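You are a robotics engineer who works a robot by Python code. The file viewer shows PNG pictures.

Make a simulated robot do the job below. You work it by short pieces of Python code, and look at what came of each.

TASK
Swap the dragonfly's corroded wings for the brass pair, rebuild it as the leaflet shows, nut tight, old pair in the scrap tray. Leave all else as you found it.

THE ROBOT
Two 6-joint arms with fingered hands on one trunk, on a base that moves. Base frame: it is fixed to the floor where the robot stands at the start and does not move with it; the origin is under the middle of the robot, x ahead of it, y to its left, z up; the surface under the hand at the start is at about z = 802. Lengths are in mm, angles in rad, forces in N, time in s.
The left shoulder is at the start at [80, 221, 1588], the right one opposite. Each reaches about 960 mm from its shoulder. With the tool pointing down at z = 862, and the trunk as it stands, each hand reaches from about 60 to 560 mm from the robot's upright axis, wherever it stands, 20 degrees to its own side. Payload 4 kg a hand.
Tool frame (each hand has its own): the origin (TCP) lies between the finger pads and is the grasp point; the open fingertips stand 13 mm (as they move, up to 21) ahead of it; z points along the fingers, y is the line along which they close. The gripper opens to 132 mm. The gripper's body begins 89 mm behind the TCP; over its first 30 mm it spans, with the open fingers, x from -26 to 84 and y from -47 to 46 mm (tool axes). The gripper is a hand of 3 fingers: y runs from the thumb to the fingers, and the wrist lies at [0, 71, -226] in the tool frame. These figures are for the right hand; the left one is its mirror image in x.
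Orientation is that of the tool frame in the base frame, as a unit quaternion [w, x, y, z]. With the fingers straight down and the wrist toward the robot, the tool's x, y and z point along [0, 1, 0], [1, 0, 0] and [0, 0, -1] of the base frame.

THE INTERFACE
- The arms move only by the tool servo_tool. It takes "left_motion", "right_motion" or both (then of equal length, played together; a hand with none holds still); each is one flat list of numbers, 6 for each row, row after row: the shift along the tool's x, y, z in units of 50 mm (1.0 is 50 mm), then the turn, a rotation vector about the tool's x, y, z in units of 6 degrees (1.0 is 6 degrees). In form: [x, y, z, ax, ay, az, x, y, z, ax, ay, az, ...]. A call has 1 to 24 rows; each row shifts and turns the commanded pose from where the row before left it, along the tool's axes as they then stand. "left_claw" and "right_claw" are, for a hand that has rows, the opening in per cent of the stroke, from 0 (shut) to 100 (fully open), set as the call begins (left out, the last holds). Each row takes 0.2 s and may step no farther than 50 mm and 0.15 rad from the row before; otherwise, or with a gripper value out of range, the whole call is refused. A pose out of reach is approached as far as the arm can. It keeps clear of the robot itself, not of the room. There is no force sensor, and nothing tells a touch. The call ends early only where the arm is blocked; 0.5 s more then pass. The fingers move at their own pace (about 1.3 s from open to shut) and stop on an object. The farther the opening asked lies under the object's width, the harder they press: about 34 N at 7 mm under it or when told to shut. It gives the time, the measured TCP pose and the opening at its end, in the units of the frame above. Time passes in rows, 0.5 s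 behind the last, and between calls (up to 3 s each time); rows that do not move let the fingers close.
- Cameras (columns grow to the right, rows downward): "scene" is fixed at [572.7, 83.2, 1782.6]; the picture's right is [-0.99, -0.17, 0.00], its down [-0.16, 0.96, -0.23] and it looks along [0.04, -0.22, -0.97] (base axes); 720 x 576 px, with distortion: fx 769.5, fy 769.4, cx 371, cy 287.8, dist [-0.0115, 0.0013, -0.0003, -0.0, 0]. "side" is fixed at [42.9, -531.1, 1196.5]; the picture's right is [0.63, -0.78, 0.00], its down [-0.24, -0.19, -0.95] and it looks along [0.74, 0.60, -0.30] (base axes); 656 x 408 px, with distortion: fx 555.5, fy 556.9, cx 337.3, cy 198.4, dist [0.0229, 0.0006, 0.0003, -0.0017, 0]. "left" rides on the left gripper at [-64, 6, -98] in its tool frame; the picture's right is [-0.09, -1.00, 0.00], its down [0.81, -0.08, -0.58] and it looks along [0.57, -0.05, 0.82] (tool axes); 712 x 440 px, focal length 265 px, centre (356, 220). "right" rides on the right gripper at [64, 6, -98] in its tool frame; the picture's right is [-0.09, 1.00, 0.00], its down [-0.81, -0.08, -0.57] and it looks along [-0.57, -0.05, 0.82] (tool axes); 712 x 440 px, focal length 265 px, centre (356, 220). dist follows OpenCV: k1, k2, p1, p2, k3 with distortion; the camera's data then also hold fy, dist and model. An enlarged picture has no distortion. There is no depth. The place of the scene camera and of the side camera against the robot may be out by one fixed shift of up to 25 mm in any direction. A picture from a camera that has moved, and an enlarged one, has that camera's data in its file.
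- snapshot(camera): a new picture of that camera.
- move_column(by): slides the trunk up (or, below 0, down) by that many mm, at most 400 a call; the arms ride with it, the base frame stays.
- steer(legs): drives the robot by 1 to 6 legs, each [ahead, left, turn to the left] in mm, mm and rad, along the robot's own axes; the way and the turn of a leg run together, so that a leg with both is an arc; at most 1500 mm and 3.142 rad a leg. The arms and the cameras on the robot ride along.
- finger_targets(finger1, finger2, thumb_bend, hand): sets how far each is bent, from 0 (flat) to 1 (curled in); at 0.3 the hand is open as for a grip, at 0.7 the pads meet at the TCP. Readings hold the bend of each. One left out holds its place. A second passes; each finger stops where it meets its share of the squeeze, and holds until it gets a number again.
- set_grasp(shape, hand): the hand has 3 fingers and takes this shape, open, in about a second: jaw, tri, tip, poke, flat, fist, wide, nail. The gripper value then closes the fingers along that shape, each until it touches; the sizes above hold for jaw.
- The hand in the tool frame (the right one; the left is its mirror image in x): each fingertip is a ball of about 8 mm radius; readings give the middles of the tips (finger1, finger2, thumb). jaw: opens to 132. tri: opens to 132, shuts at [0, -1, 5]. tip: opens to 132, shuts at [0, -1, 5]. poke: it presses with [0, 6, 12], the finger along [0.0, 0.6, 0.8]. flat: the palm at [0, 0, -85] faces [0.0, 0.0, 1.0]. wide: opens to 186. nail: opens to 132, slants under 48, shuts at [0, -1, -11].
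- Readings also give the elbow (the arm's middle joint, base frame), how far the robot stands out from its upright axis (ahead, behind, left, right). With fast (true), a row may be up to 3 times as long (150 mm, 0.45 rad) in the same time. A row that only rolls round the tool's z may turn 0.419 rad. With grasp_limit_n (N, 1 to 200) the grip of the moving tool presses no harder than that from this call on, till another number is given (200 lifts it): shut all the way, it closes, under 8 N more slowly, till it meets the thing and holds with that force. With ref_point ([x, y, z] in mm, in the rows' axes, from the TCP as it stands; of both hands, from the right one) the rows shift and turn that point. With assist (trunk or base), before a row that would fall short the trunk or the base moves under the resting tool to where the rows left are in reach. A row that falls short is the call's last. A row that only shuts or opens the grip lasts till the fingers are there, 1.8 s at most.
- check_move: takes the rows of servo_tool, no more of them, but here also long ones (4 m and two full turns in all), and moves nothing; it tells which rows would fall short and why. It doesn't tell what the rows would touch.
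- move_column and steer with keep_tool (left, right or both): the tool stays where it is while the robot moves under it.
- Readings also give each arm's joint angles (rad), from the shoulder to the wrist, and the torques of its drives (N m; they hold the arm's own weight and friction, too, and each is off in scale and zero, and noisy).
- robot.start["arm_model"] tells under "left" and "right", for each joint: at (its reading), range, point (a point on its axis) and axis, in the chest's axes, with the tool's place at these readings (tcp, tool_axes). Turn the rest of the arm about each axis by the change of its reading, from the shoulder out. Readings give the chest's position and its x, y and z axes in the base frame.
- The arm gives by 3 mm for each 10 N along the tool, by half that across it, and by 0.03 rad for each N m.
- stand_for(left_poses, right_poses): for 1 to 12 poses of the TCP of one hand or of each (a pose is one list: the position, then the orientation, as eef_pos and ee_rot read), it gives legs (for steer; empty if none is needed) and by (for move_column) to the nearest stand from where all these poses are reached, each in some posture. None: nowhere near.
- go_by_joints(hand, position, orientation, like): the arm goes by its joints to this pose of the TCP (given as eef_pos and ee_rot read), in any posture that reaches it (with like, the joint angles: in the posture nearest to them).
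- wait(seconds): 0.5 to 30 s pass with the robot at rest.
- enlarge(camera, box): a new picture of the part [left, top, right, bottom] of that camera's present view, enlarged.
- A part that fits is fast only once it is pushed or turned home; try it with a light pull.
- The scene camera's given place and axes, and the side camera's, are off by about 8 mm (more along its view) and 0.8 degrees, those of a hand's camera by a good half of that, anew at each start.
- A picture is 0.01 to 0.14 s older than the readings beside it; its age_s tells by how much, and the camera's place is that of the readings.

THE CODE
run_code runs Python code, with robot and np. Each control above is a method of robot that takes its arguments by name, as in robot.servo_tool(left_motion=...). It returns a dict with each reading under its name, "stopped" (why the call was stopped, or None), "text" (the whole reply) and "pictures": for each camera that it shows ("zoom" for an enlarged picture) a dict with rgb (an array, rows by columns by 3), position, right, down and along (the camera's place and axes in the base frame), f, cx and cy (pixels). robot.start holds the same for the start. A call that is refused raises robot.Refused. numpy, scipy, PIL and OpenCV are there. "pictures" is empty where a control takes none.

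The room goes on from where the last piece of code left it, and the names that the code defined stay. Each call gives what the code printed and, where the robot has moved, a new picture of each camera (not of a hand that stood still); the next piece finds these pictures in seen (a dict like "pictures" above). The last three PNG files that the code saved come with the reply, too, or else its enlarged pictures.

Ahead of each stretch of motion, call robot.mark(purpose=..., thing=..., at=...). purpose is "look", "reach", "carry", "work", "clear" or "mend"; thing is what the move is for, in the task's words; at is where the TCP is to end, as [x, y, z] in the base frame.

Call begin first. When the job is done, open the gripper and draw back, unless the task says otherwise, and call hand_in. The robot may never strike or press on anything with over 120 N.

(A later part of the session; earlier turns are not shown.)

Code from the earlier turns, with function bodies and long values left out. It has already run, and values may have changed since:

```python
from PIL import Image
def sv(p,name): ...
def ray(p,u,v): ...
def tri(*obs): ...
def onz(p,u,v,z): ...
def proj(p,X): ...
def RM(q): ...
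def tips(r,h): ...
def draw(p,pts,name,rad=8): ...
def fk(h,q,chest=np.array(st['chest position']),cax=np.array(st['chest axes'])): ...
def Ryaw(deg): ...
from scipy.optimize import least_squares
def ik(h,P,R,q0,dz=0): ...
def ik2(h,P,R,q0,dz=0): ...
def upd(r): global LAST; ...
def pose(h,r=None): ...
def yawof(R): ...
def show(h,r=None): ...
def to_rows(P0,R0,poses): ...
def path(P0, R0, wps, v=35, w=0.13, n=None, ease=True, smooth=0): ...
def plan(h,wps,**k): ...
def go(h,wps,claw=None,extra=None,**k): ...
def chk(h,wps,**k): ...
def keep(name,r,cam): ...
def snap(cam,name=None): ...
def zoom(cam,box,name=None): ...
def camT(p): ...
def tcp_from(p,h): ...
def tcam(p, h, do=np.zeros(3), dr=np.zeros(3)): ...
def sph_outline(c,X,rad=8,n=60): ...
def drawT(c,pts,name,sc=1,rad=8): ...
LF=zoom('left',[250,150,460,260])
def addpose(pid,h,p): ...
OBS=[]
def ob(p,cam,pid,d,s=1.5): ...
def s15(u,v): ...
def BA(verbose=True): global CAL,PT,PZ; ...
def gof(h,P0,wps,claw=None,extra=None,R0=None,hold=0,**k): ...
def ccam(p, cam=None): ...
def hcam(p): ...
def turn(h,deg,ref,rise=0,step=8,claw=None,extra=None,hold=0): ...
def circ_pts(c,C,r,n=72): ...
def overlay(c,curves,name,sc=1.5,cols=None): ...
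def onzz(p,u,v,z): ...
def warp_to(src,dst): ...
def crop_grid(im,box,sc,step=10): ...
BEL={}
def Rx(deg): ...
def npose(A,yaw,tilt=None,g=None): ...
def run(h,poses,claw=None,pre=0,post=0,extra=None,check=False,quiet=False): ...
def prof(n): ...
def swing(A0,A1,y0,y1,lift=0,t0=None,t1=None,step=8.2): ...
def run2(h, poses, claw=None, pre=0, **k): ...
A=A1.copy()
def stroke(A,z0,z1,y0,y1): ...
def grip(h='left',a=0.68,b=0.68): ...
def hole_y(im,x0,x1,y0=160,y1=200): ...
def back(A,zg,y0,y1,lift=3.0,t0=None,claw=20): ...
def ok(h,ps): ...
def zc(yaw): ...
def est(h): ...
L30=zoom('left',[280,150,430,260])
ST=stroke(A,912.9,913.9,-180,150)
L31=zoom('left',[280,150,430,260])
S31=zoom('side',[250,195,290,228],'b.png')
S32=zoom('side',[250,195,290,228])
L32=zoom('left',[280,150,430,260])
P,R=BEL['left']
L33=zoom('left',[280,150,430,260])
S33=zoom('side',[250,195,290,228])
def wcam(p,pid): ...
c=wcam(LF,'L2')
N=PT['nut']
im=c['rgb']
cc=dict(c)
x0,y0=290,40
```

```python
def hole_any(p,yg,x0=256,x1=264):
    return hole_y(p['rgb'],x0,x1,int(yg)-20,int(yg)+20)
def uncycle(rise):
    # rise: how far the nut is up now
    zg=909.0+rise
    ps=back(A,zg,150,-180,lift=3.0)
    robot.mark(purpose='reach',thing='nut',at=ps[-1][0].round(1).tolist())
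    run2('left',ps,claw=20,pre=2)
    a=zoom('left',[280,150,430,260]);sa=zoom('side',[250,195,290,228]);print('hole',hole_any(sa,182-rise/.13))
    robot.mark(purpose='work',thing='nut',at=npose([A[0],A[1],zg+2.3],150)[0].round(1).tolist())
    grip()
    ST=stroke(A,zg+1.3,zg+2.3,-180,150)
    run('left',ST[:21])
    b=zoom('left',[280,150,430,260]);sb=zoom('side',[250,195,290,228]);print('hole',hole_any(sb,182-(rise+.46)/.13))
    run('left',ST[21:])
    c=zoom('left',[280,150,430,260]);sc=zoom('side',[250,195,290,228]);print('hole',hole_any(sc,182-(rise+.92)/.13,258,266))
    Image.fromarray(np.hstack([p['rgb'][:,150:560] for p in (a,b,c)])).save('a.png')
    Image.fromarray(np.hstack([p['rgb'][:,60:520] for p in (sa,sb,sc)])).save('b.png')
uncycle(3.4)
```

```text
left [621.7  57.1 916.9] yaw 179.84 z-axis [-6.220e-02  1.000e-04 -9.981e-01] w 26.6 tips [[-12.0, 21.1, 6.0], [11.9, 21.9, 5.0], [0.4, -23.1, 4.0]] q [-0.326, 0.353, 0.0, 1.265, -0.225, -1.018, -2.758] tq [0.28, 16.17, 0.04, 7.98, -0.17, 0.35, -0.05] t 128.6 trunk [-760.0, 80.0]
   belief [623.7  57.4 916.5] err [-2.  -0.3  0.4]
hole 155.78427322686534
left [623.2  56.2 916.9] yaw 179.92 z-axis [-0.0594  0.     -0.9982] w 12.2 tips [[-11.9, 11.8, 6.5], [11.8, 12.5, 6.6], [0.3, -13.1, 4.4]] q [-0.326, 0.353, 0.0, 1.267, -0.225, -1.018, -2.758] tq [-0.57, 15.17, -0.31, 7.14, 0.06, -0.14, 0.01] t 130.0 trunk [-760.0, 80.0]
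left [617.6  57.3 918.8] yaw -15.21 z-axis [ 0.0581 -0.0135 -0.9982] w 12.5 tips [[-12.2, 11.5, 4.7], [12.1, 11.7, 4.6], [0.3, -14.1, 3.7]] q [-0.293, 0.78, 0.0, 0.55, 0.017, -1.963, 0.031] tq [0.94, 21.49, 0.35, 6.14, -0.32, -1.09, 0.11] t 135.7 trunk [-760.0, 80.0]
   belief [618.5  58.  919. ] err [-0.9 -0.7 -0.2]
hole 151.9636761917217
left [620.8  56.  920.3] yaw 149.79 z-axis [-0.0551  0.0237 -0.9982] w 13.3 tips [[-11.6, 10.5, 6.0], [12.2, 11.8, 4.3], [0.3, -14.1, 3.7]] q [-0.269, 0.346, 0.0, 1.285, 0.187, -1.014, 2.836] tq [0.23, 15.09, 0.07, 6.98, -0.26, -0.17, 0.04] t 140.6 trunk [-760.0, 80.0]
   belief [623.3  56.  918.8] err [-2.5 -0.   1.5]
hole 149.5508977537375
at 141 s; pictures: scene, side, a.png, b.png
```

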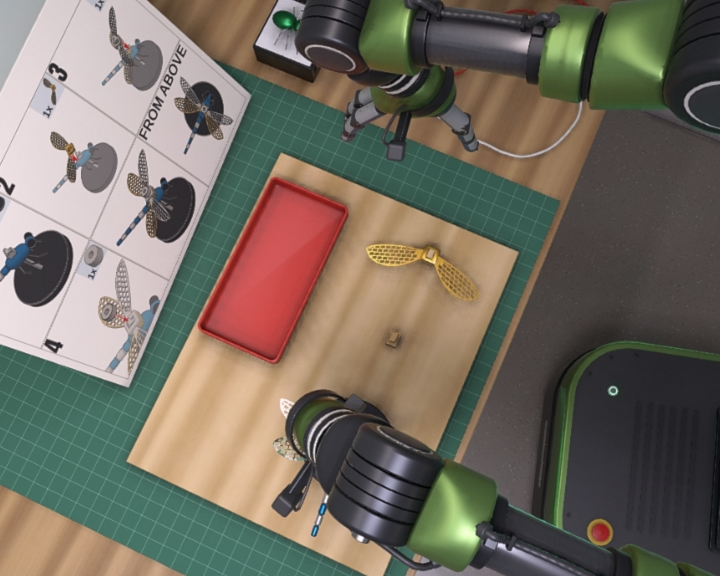

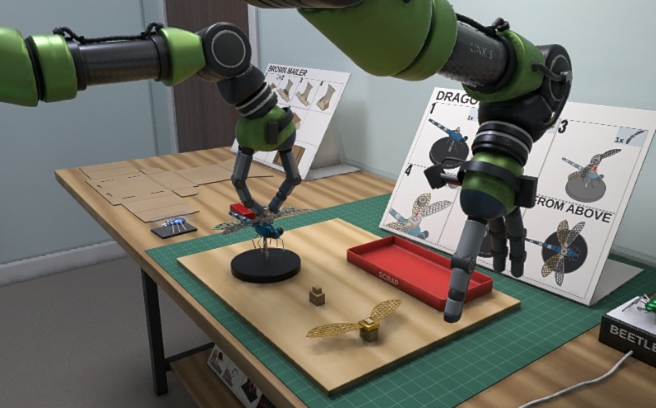

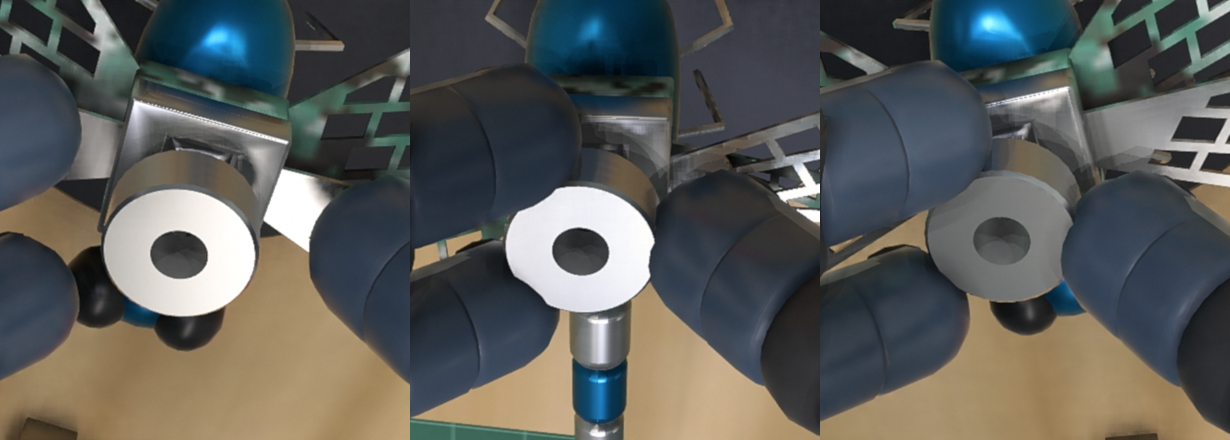

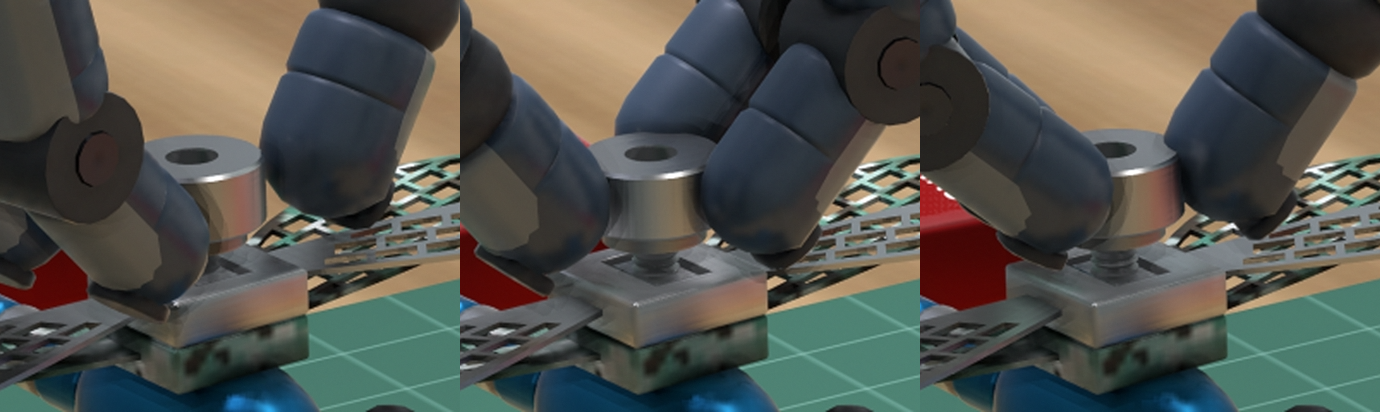

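```python
def pull(d=4.5):
    P,R=BEL['left'];run('left',[(P+[0,0,d/2],R),(P+[0,0,d],R),(P+[0,0,d],R)])
    a=zoom('left',[280,150,430,260],'a.png');s=zoom('side',[250,192,290,225],'b.png');return a,s
L34,S34=pull(4.8)
```

```text
left [619.7  55.7 925. ] yaw 149.74 z-axis [-0.0516  0.0257 -0.9983] w 13.4 tips [[-12.5, 11.7, 6.1], [11.8, 11.1, 3.8], [0.3, -14.1, 3.7]] q [-0.269, 0.346, 0.0, 1.302, 0.183, -1.028, 2.84] tq [0.88, 14.79, 0.08, 7.2, 0.07, -0.19, 0.05] t 141.9 trunk [-760.0, 80.0]
   belief [623.3  56.  923.6] err [-3.6 -0.3  1.4]
at 142 s; pictures: scene, left, side, a.png, b.png
```

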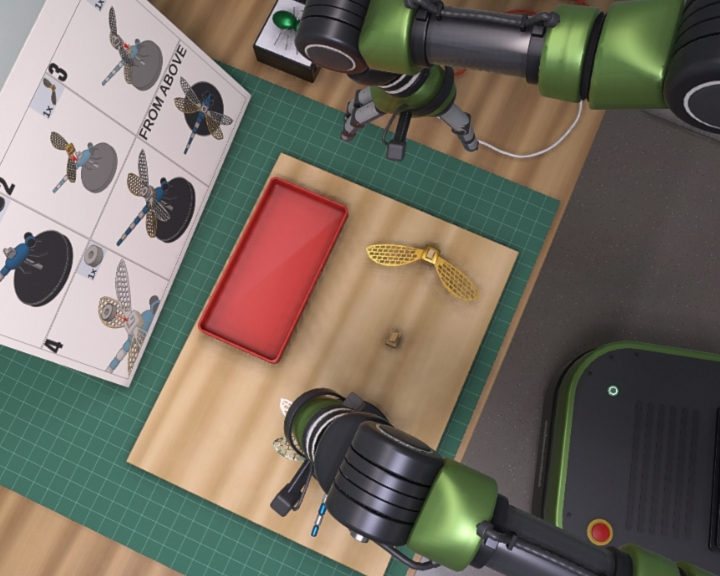

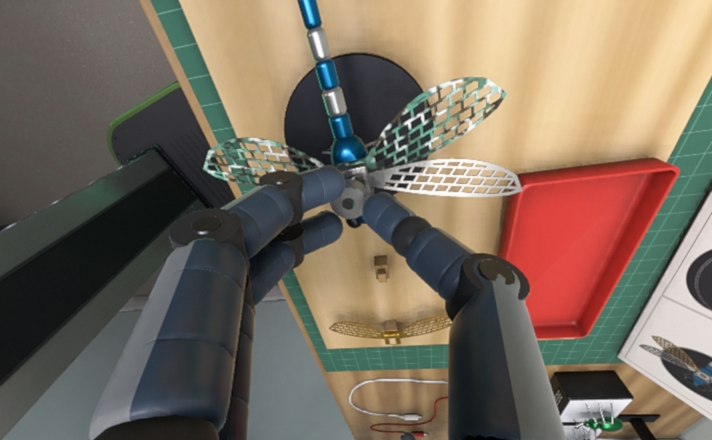

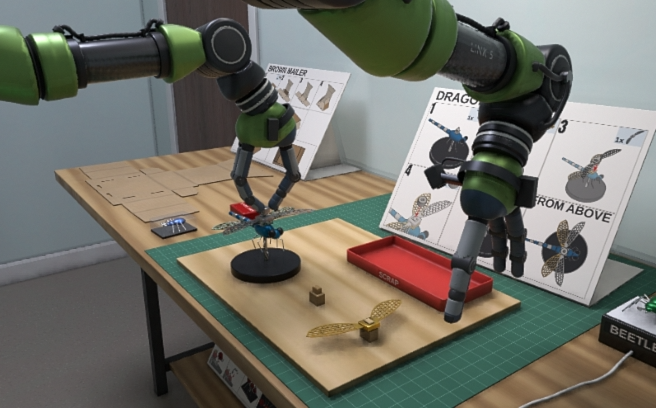

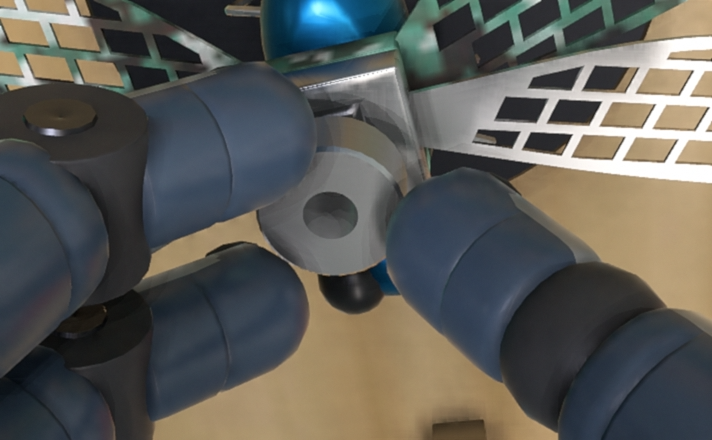

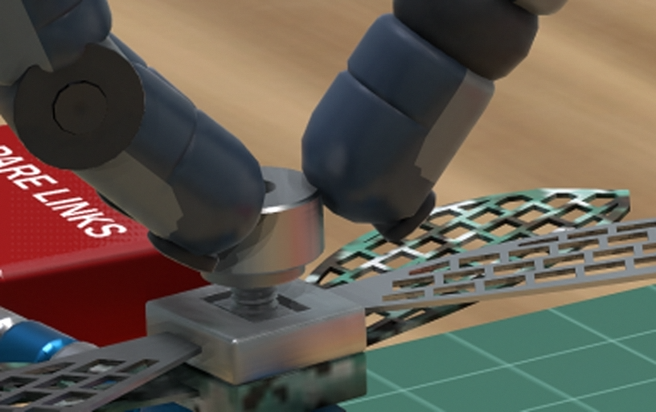

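```python
def uncycle(rise,zg,up0=1.0,up1=1.6):
    ps=back(A,zg,150,-180,lift=3.5)
    robot.mark(purpose='reach',thing='nut',at=ps[-1][0].round(1).tolist())
    run2('left',ps,claw=20,pre=2)
    a=zoom('left',[280,150,430,260]);sa=zoom('side',[250,195,290,228]);print('hole',hole_any(sa,182-rise/.13))
    robot.mark(purpose='work',thing='nut',at=npose([A[0],A[1],zg+up1],150)[0].round(1).tolist())
    grip()
    ST=stroke(A,zg+up0,zg+up1,-180,150)
    run('left',ST[:21])
    b=zoom('left',[280,150,430,260]);sb=zoom('side',[250,195,290,228]);print('hole',hole_any(sb,182-(rise+.46)/.13))
    run('left',ST[21:])
    c=zoom('left',[280,150,430,260]);sc=zoom('side',[250,195,290,228]);print('hole',hole_any(sc,182-(rise+.92)/.13,256,264))
    Image.fromarray(np.hstack([p['rgb'][:,150:560] for p in (a,b,c)])).save('a.png')
    Image.fromarray(np.hstack([p['rgb'][:,60:520] for p in (sa,sb,sc)])).save('b.png')
uncycle(4.2,911.8)
```

```text
left [621.8  58.5 915.5] yaw -180.00 z-axis [-0.0664  0.0014 -0.9978] w 25.9 tips [[-12.2, 20.7, 6.7], [11.1, 20.9, 4.7], [0.3, -21.6, 4.5]] q [-0.325, 0.353, 0.0, 1.265, -0.223, -1.019, -2.758] tq [-0.35, 17.67, 0.21, 7.04, -0.27, 0.5, 0.01] t 152.4 trunk [-760.0, 80.0]
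   belief [623.7  57.4 915.9] err [-1.9  1.1 -0.4]
hole 149.65946324043736
left [622.5  57.3 916.4] yaw 180.00 z-axis [-0.065   0.     -0.9979] w 12.1 tips [[-12.1, 11.1, 6.4], [12.3, 12.2, 6.1], [0.1, -13.3, 4.1]] q [-0.325, 0.354, 0.0, 1.264, -0.223, -1.018, -2.758] tq [0.34, 15.02, 0.16, 6.95, -0.01, -0.28, -0.09] t 153.6 trunk [-760.0, 80.0]
left [615.5  57.7 917. ] yaw -14.95 z-axis [ 0.0546 -0.0186 -0.9983] w 13.8 tips [[-11.3, 12.1, 5.6], [11.6, 13.9, 6.3], [-0.7, -14.7, 5.2]] q [-0.291, 0.787, 0.0, 0.532, 0.023, -1.955, 0.03] tq [0.55, 21.5, -0.13, 5.22, -0.15, -0.48, 0.0] t 158.4 trunk [-760.0, 80.0]
   belief [618.5  58.  917.9] err [-3.  -0.3 -0.9]
hole 146.7551739120492
left [620.7  55.3 916.4] yaw 149.91 z-axis [-0.0539  0.0335 -0.998 ] w 13.1 tips [[-11.4, 10.7, 3.3], [12.1, 11.1, 3.8], [-0.1, -14.1, 3.9]] q [-0.272, 0.347, 0.0, 1.274, 0.176, -1.004, 2.841] tq [-1.07, 16.95, 0.33, 7.59, 0.31, 0.37, 0.16] t 163.3 trunk [-760.0, 80.0]
   belief [623.3  56.  917.5] err [-2.6 -0.7 -1.1]
hole 142.0677938440448
at 163 s; pictures: scene, left, side, a.png, b.png
```

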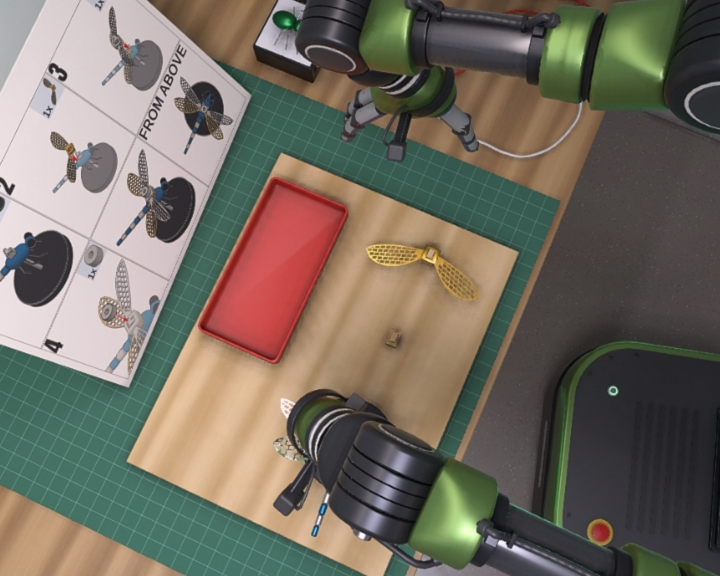

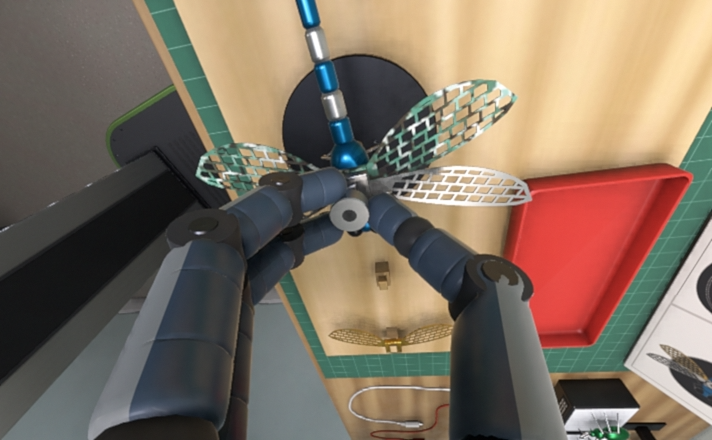

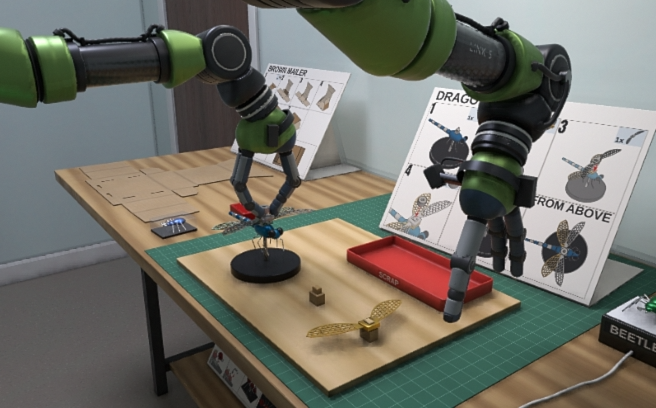

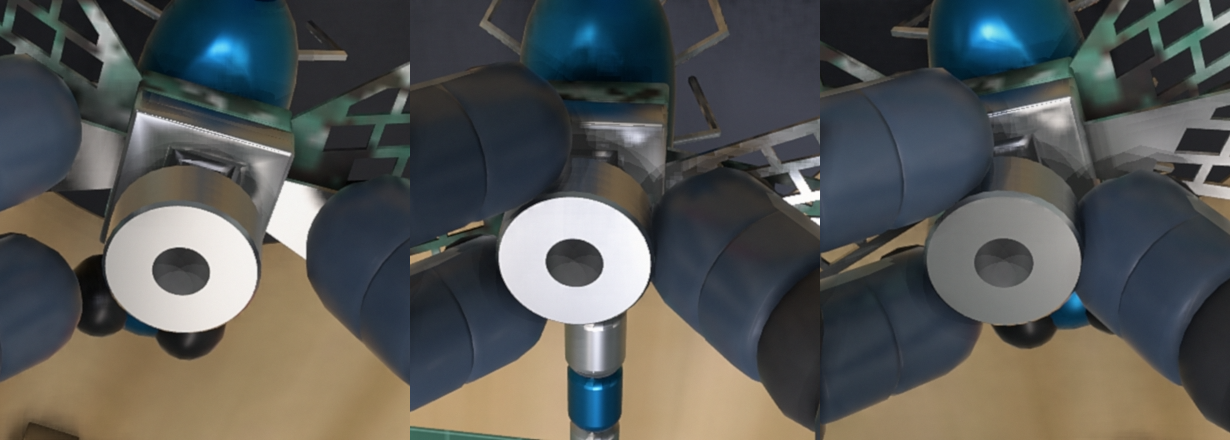

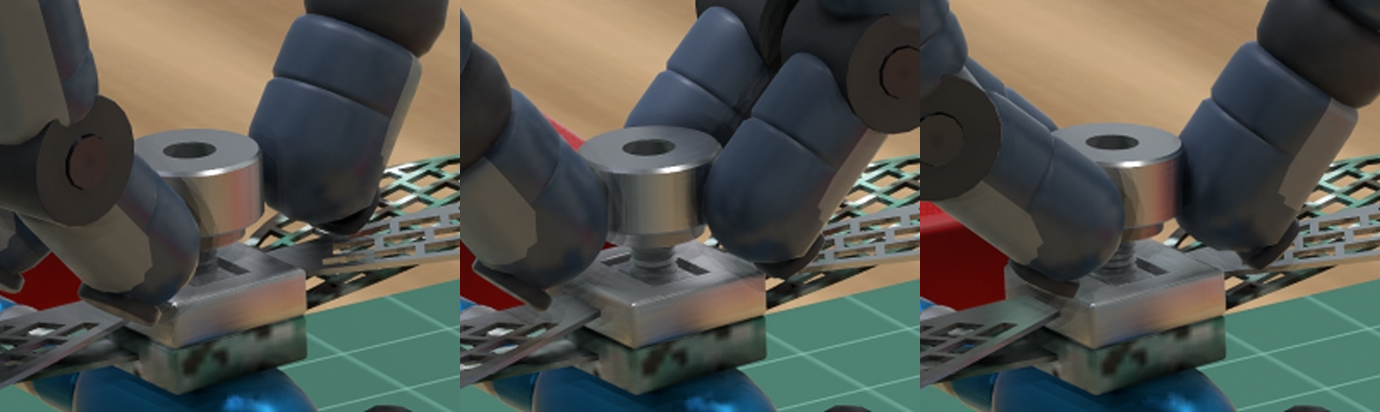

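```python
L35,S35=pull(3.4)
```

```text
left [621.8  55.6 919.9] yaw 149.81 z-axis [-0.0539  0.0336 -0.998 ] w 12.6 tips [[-12.3, 12.0, 5.9], [11.9, 11.5, 5.0], [0.0, -13.2, 4.7]] q [-0.272, 0.346, 0.0, 1.286, 0.175, -1.014, 2.841] tq [0.48, 17.01, -0.16, 7.89, 0.04, 0.36, 0.01] t 164.2 trunk [-760.0, 80.0]
   belief [623.3  56.  920.9] err [-1.5 -0.4 -1. ]
at 164 s; pictures: scene, left, side, a.png, b.png
```

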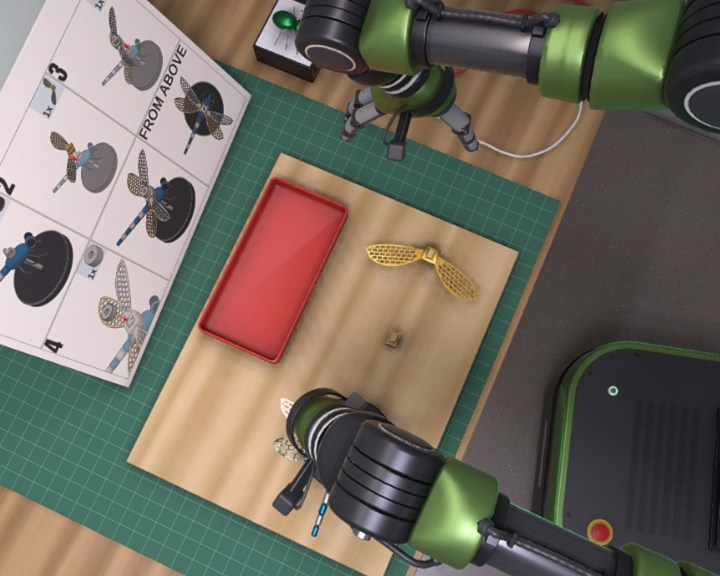

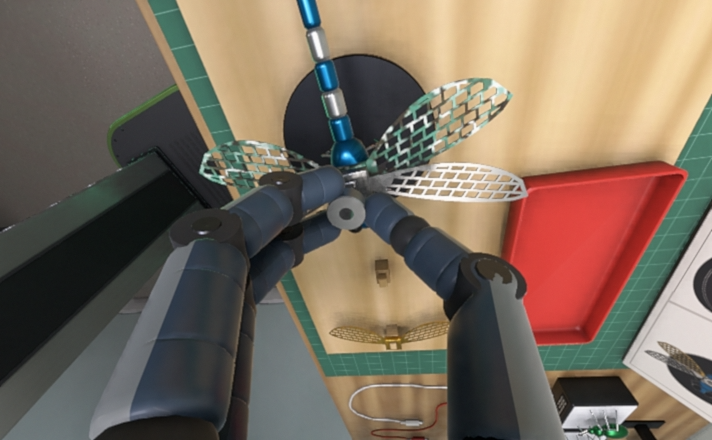

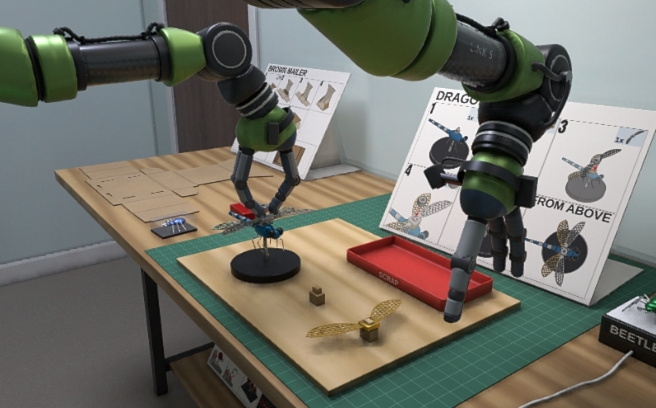

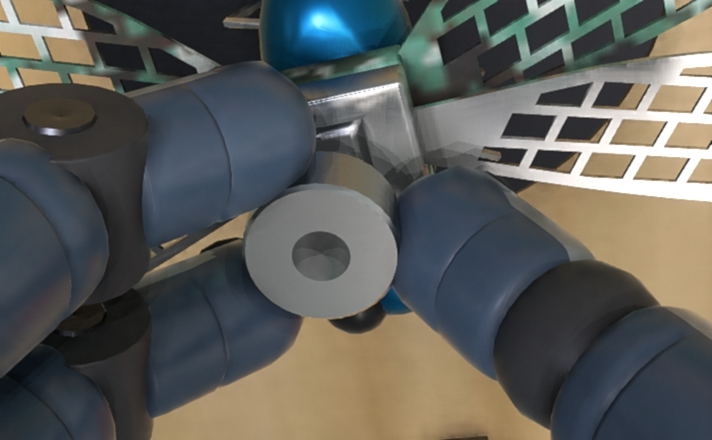

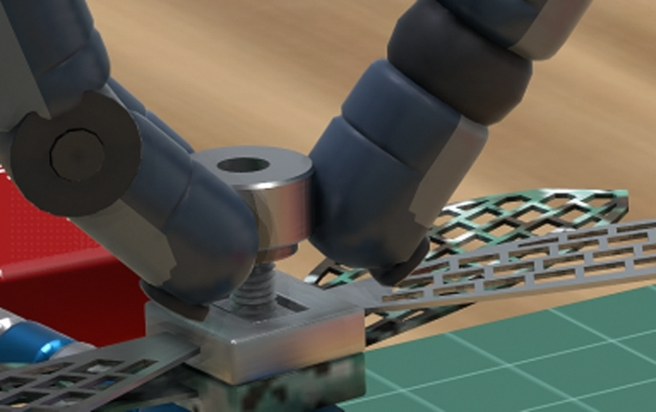

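```python
def run_both(pl,pr,lclaw=None,rclaw=None,check=False,extra=None):
    n=max(len(pl),len(pr));pl=pl+[pl[-1]]*(n-len(pl));pr=pr+[pr[-1]]*(n-len(pr))
    a=dict(left_motion=to_rows(*BEL['left'],pl),right_motion=to_rows(*BEL['right'],pr))
    if check:
        t=robot.check_move(**a)['text'];print(t);return 'would fall short' not in t
    if lclaw is not None:a['left_claw']=lclaw
    if rclaw is not None:a['right_claw']=rclaw
    if extra:a.update(extra)
    r=upd(robot.servo_tool(**a));BEL['left']=pl[-1];BEL['right']=pr[-1]
    for h in('left','right'): show(h);print('   belief',BEL[h][0].round(1),'err',(pose(h)[0]-BEL[h][0]).round(1))
    return r
BEL['right']=est('right');print(BEL['right'][0])
NUT_OFF=dict(bel=BEL['left'],meas=est('left'),pic=L35)
P,R=BEL['left']
pl=[(P+[0,0,3],R),(P+[0,0,9],R),(P+[0,0,18],R)]+path(P+[0,0,18],R,[(P+[3,15,35],R),([650,225,965],R)],v=22,smooth=2)
pr=path(*BEL['right'],[([600,-215,908],Ryaw(-42)),([590,-85,950],Ryaw(-100))],v=30,w=0.125,smooth=2)
print(len(pl),len(pr))
if run_both(pl,pr,check=True):
    robot.mark(purpose='reach',thing='silver wings (left hand carries the nut clear)',at=[590,-85,950])
    run_both(pl,pr,rclaw=24)
    L36=zoom('left',[280,150,430,260],'a.png')
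    C36=zoom('scene',[260,380,440,540],'b.png')
    S36=zoom('side',[235,198,300,248],'c.png')
```

```text
[ 604.13734185 -315.73507459  905.46788191]
14 16
right hand would fall short: row 2, 3, 4, 5, 6, 7, 8, 9, 10, 11, 12, 13, 14, 15, 16 (row 2: joint 5 at its end (1 is at the shoulder); short by 12.0 mm and 0.087 rad; another posture of the arm reaches the last pose; with assist the robot looks for a place from which the rows are in reach)
left fingertips at the last pose, as now bent (base frame): [[643.0, 241.0, 960.0], [631.0, 220.0, 961.0], [659.0, 218.0, 959.0]]
right fingertips at the last pose, as now bent (base frame): [[588.0, -158.0, 946.0], [564.0, -154.0, 946.0], [602.0, -10.0, 947.0]]
at 164 s; pictures: scene, side
```

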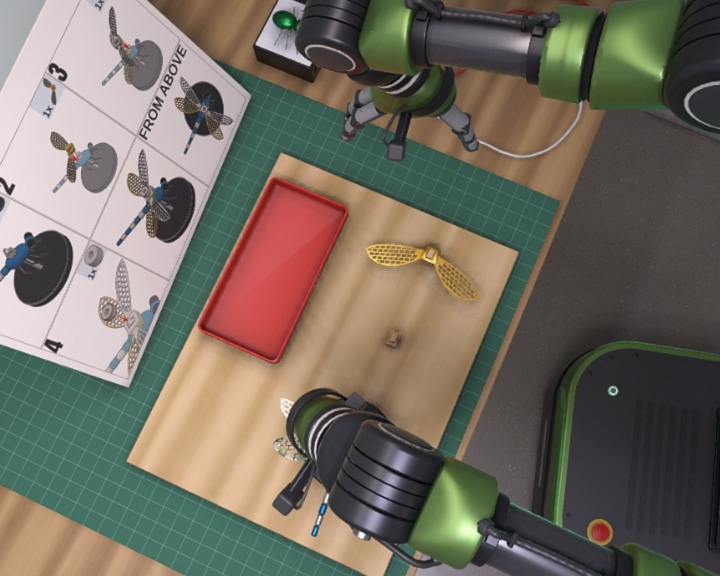

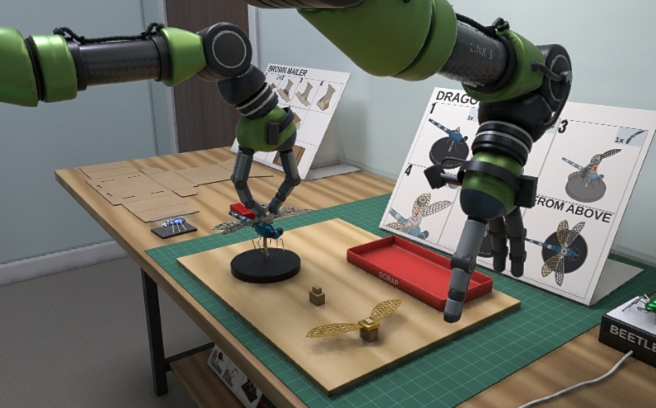

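```python
pr=path(*BEL['right'],[([620,-290,905],Ryaw(-16)@Rx(-4)),([622,-215,908],Ryaw(-50)@Rx(-4)),([590,-85,950],Ryaw(-100))],v=30,w=0.125,smooth=2)
print(len(pl),len(pr))
if run_both(pl,pr,check=True):
    robot.mark(purpose='reach',thing='silver wings (left hand carries the nut clear)',at=[590,-85,950])
    run_both(pl,pr,rclaw=24)
    L36=zoom('left',[280,150,430,260],'a.png')
    C36=zoom('scene',[260,380,440,540],'b.png')
    S36=zoom('side',[235,198,300,248],'c.png')
```

```text
14 17
every row is in reach
left fingertips at the last pose, as now bent (base frame): [[643.0, 241.0, 960.0], [631.0, 220.0, 961.0], [659.0, 218.0, 959.0]]
right fingertips at the last pose, as now bent (base frame): [[587.0, -158.0, 946.0], [564.0, -154.0, 946.0], [602.0, -10.0, 947.0]]
left [649.3 225.2 965.2] yaw 149.81 z-axis [-0.0539  0.0336 -0.998 ] w 11.3 tips [[-11.2, 11.5, 5.5], [11.5, 11.5, 5.0], [-0.5, -12.3, 3.5]] q [0.063, 0.377, 0.0, 1.368, 0.36, -1.213, 2.517] tq [0.03, 17.55, -0.21, 7.44, 0.11, 0.39, 0.03] t 168.9 trunk [-760.0, 80.0]
   belief [650. 225. 965.] err [-0.7  0.2  0.2]
right [589.3 -83.3 950.1] yaw -99.98 z-axis [ 0.0062  0.0015 -1.    ] w 32.1 tips [[12.0, 23.7, 5.6], [-11.7, 24.9, 4.9], [-0.4, -25.0, 4.0]] q [-0.136, 0.316, 0.0, 1.403, 0.661, -1.482, 1.899] tq [-0.77, 14.01, 0.74, 7.62, 0.45, 0.19, -0.02] t 168.9 trunk [-760.0, 80.0]
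   belief [590. -85. 950.] err [-0.7  1.7  0.1]
at 169 s; pictures: scene, right, left, side, a.png, b.png, c.png
```

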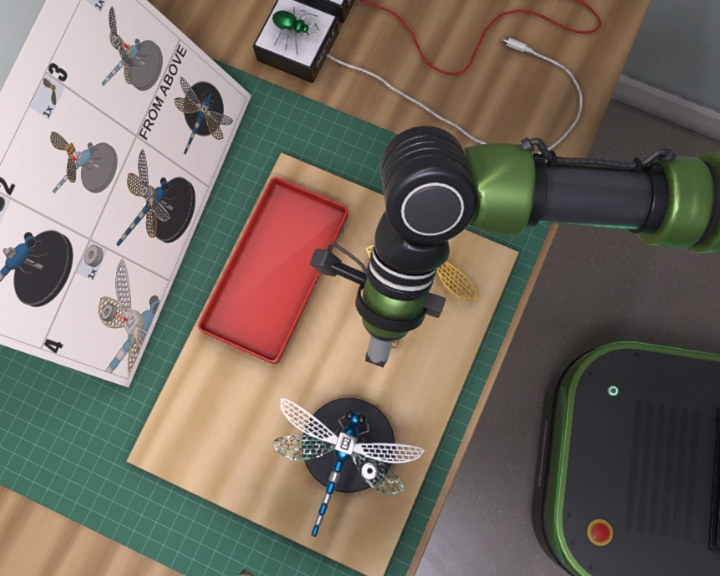

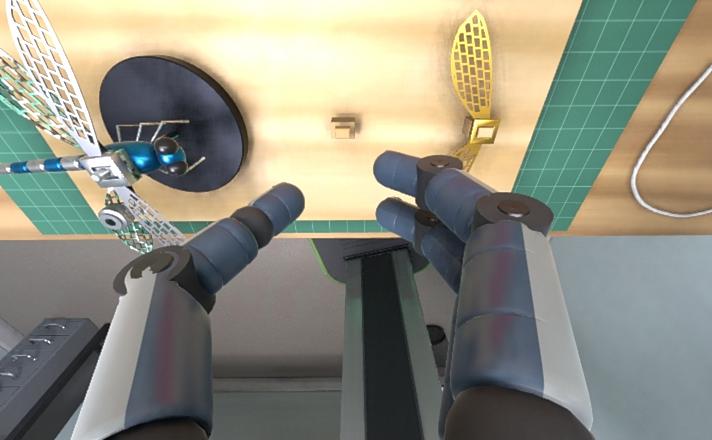

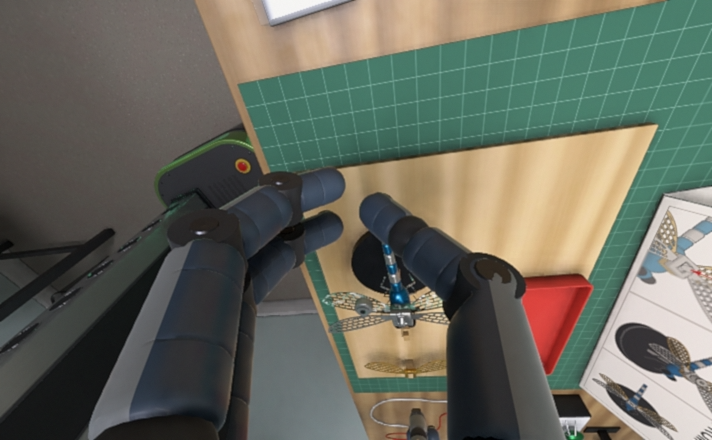

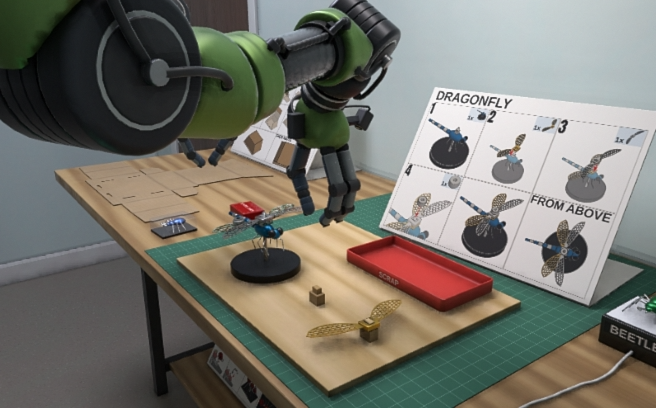

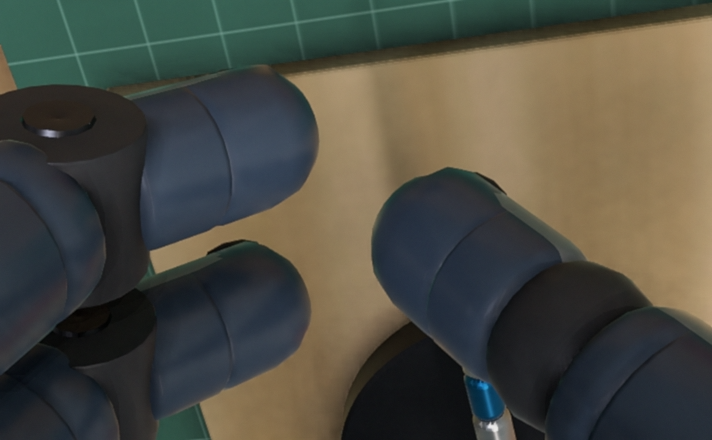

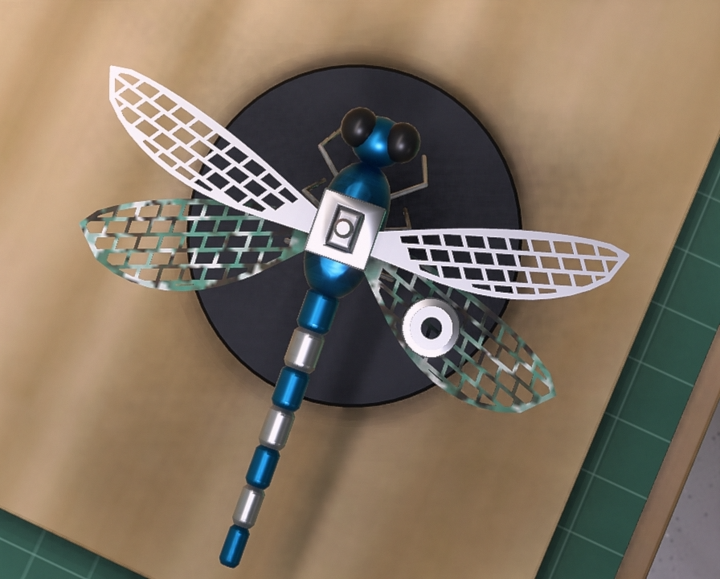

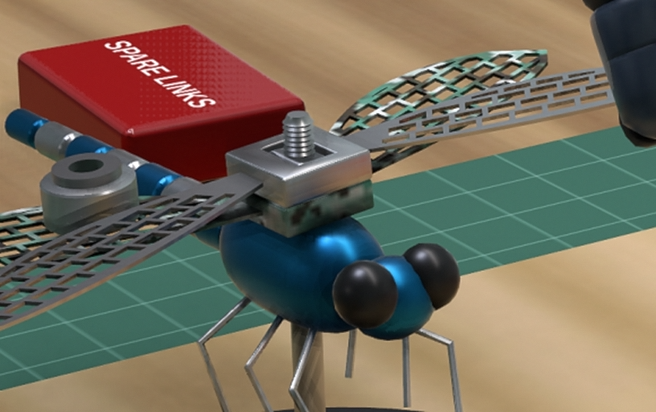

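```python
C37=zoom('scene',[325,420,410,500],'a.png')
S37=zoom('side',[215,198,280,248],'b.png')
R37=zoom('right',[40,120,220,270],'c.png')
```

```text
at 169 s; pictures: a.png, b.png, c.png
```

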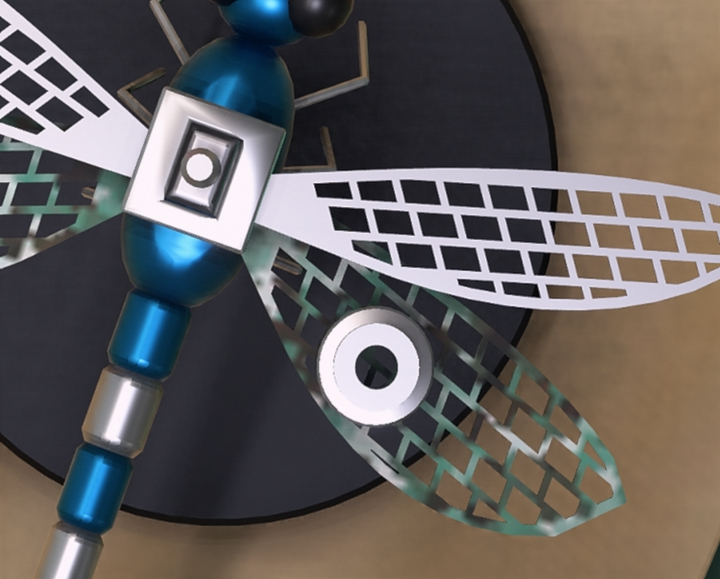

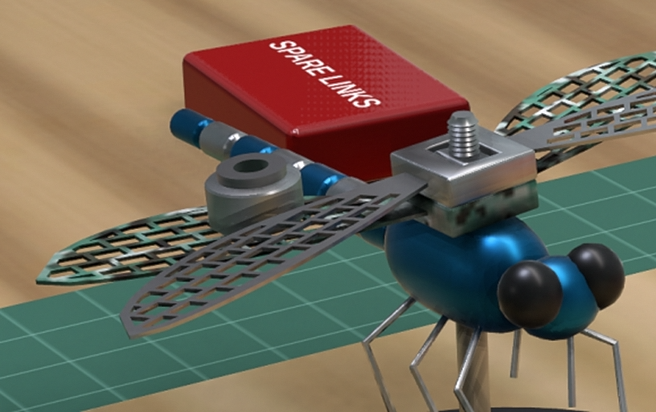

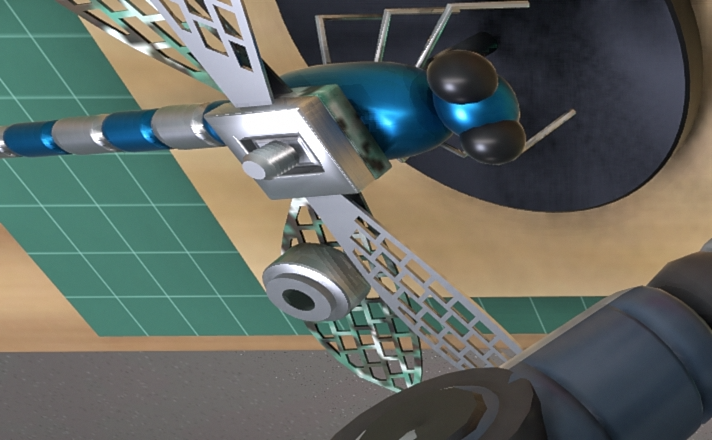

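```python
L37=zoom('left',[320,270,450,345],'a.png')
R38=zoom('right',[250,105,450,250],'b.png')
S38=zoom('side',[280,170,370,235],'c.png')
```

```text
at 169 s; pictures: a.png, b.png, c.png
```

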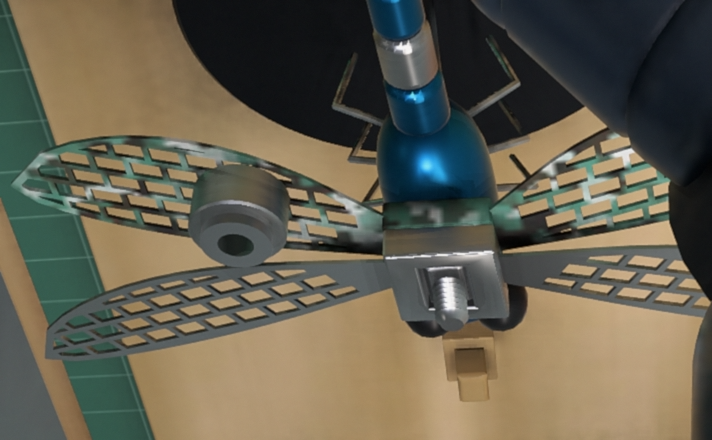

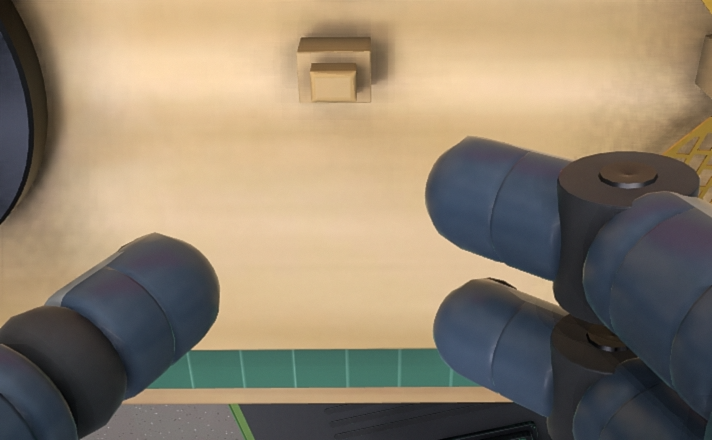

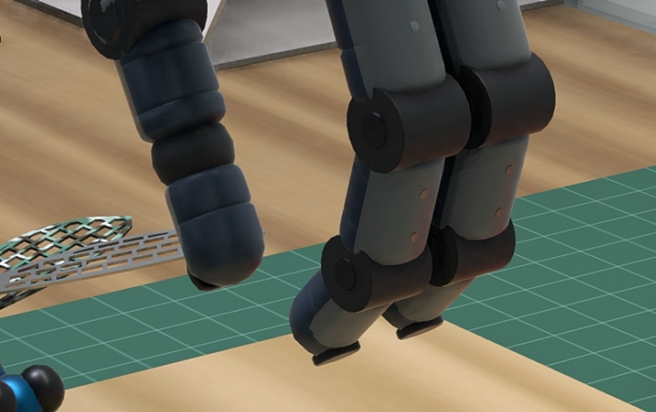

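```python
R39=zoom('right',[420,0,560,170],'a.png')
R40=zoom('right',[300,100,390,156],'b.png')
C38=zoom('scene',[365,310,425,360],'c.png')
```

```text
at 169 s; pictures: a.png, b.png, c.png
```

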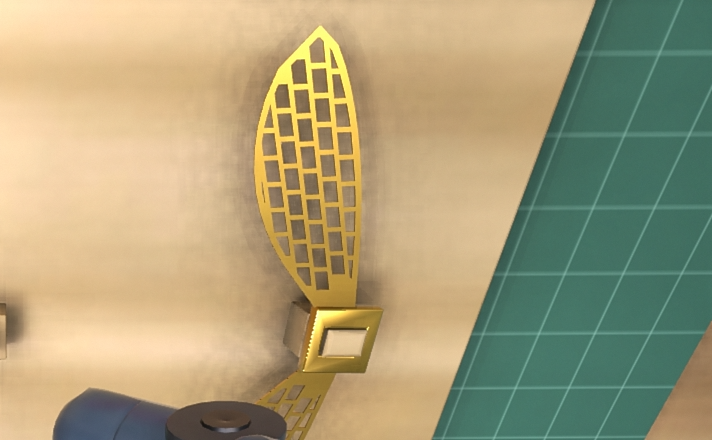

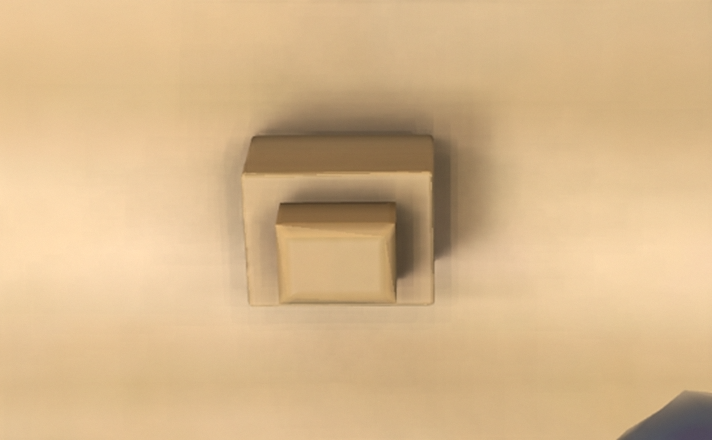

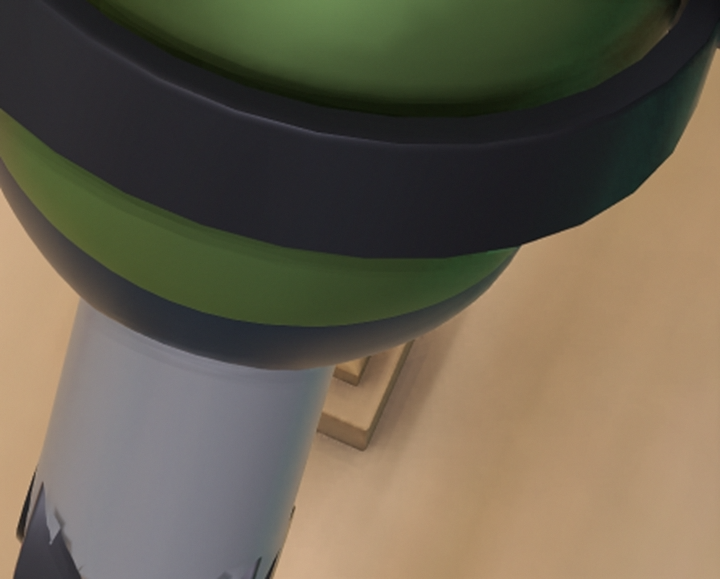

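```python
addpose('R1','right',R37);addpose('L4','left',L37)
ob(R37,'right','R1',dict(stud=(254,169),col=(298,299),gBL=(208,114),gFL=(314,94),gFR=(361,193),gBR=(272,199),eL2=(462,78)),2)
ob(R39,'right','R1',dict(bpeg=(344,343),bL=(321,26)),1.5)
ob(R40,'right','R1',dict(peg=(336,264)),2.5)
tr=R38['tips']
ob(R38,'right','R1',[(('R1',tr[0]),(483,197)),(('R1',tr[1]),(485,330)),(('R1',tr[2]),(158,295))],3)
ob(S38,'side',None,[(('R1',tr[2]),(222,247))],4)
ob(C37,'scene',None,dict(stud=(200,165),gFL=(165,88),gFR=(286,128),gBR=(244,251),gBL=(123,211),col=(375,366),oR2=(625,501)),2)
ob(C36,'scene',None,dict(sR2=(629,256),sL2=(111,66),oL2=(80,225),eL2=(359,127),eR2=(403,142)),2)
ob(S37,'side',None,dict(stud=(462,113),col=(250,166),gFR=(450,177),gFL=(536,154),gBR=(392,153),oR2=(37,281),sR2=(128,333),eR2=(529,293),eL2=(596,275)),2)
ob(L37,'left','L4',dict(stud=(454,320),col=(235,246),gFR=(400,320),gFL=(506,315),gBR=(384,254),gBL=(500,252),oR2=(12,186),sR2=(47,357)),2.5)
ob(S36,'side',None,dict(oL2=(547,52)),3)
ob(S38,'side',None,dict(sL2=(189,231)),15)
BA()
```

```text
scene [  6.33 -14.38 -10.12] [ 0.6  -0.62 -0.24]
side [  5.34 -14.39  -4.25] [-0.03 -0.12 -0.16]
left [-2.35 -0.81 -2.2 ] [ 0.36 -0.22 -0.32]
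right [-3.39  6.7  -2.85] [-0.18 -0.   -0.3 ]
bL [ 639.4 -187.   829.5]; bR [ 488.5 -147.   829.6]; bpeg [ 557.5 -191.2  835.9]; col [589.1  82.5 902.3]; eL2 [622.   25.4 884.1]; eR2 [607.2  27.9 884.1]; eyeL [621.7  23.8 884.3]; eyeR [607.2  27.5 884.3]; gBL [631.4  65.4 902.5]; gBR [612.1  68.8 901.2]; gFL [627.9  45.8 901.2]; gFR [608.5  49.4 901.4]; hBR [615.4  68.1 901.6]; hFL [629.4  43.9 901.4]; hFR [610.6  48.9 901.8]; nut [622.6  56.  912.6]; oL [704.6  60.6 893.2]; oL2 [701.6  69.3 898.5]; oR [553.6 100.5 893. ]; oR2 [548.1  96.2 887.9]; peg [587.  -79.6 835.5]; sL [699.6  12.9 899.2]; sL2 [699.8  20.5 906.5]; sR [534.7  56.5 899.1]; sR2 [532.4  51.5 893.4]; stud [620.4  57.5 909.4]; 
{'L1': array([ 618. ,   56.6, 1020.5]), 'L2': array([617.4,  56.6, 955.6]), 'R0': array([ 605.7, -315. ,  984.7]), 'L0': array([618.8, 280.6, 985.5]), 'L3': array([621.8,  53.4, 915.3]), 'R1': array([589.6, -83.7, 949.8]), 'L4': array([648.6, 225.9, 965.3])}
rms 0.8017158755006116 [('left', 'L3', 'sR', array([1.3, 1.9])), ('left', 'L3', 'peg', array([1.4, 1.9])), ('right', 'R1', 'gFL', array([-3.8,  4.7])), ('left', 'L4', 'gBL', array([-2.1, -0.6])), ('side', None, 'sL2', array([ 5. , -0.3]))]
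at 169 s; pictures: none, as the robot has not moved
```

```python
OBS[:]=[o for o in OBS if not ((o[1]=='right' and isinstance(o[3],str) and o[3]=='gFL') or (o[1]=='side' and isinstance(o[3],str) and o[3]=='sL2'))]
OBS[:]=[o for o in OBS if not (isinstance(o[3],str) and o[3]=='sL2')]
BA(False);print({k:(v[0].round(2),np.degrees(v[1]).round(2)) for k,v in CAL.items()});print({k:PT[k].round(1) for k in('stud','col','gBL','gBR','gFL','gFR','peg','bpeg')})
cs=ccam(C36,'scene');tail=onzz(cs,230,563,880);print('tail',tail,np.degrees(np.arctan2(*(PT['stud']-tail)[[1,0]])))
HD=np.degrees(np.arctan2(*(PT['stud']-tail)[[1,0]]))
ev=np.array([np.cos(np.radians(HD)),np.sin(np.radians(HD)),0]);eu=np.array([ev[1],-ev[0],0]) # eu: toward the robot-side wing
print(ev,eu)
def ell_res(cam,uv,C,ax,Rm):
    o,d=ray(cam,*uv);o=(Rm.T@(o-C))/ax;d=(Rm.T@d)/ax;d/=np.linalg.norm(d);return (np.linalg.norm(np.cross(o,d))-1)*11
Rm=np.c_[eu,ev,[0,0,1]]
sil=[(ccam(C37,'scene'),[(172,307),(122,255),(135,290),(210,295),(240,262),(245,37),(205,47),(178,80),(280,60),(293,100)]),
     (ccam(S37,'side'),[(385,242),(395,275),(430,305),(480,328),(545,246),(518,222)]),
     (wcam(R37,'R1'),[(281,77),(330,64),(380,62),(420,70),(420,150)]),
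     (wcam(L37,'L4'),[(378,160),(383,125),(482,130),(494,175)])]
S0=PT['stud']
f=lambda x:[ell_res(c,uv,np.array([S0[0],S0[1],x[1]])+ev*x[0],np.array([x[2],x[3],x[4]]),Rm) for c,l in sil for uv in l]
s=least_squares(f,[0,880,11,22,11],loss='soft_l1',f_scale=.4);print(s.x.round(2),np.round(s.fun,1));TH=s.x
for k in('eL2','eR2','col','gBL','gBR','gFL','gFR','oR2','sR2'): print(k,(Rm.T@(PT[k]-[S0[0],S0[1],0])).round(1))
```

```text
{'scene': (array([  6.91, -13.7 , -10.32]), array([ 0.55, -0.58, -0.25])), 'side': (array([  5.48, -14.34,  -5.05]), array([-0.02, -0.18, -0.15])), 'left': (array([-2.34, -0.76, -2.21]), array([ 0.39, -0.22, -0.32])), 'right': (array([-3.27,  6.77, -2.64]), array([-0.19, -0.08, -0.26]))}
{'stud': array([620.5,  57.4, 909.4]), 'col': array([589.1,  82.4, 902.3]), 'gBL': array([631.4,  65.3, 902.4]), 'gBR': array([612.1,  68.8, 901.2]), 'gFL': array([627.9,  46.2, 901.9]), 'gFR': array([608.5,  49.4, 901.4]), 'peg': array([586.9, -79.7, 835.5]), 'bpeg': array([ 557.4, -191.2,  836.1])}
tail [639.11519933 162.17457851 880.        ] -100.10306379048916
[-0.17541937 -0.9844938   0.        ] [-0.9844938   0.17541937  0.        ]
[-2.2000e-01  8.7955e+02  1.1220e+01  2.2770e+01  1.1620e+01] [-0.6  0.4 -0.  -0.2 -0.2 -0.3  0.2 -0.2 -0.   0.4  0.2  0.2 -0.5  0.1
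  0.5 -0.1  0.  -0.3 -0.   0.1 -0.1  0.1  0.3  0.5 -0.5]
eL2 [ -7.1  31.4 884.1]
eR2 [  7.8  31.4 884.2]
col [ 35.2 -19.1 902.3]
gBL [ -9.4  -9.7 902.4]
gBR [ 10.2  -9.7 901.2]
gFL [ -9.3   9.7 901.9]
gFR [ 10.3  10.  901.4]
oR2 [ 78.  -25.5 887.9]
sR2 [ 85.6  21.3 893.4]
at 169 s; pictures: none, as the robot has not moved
```

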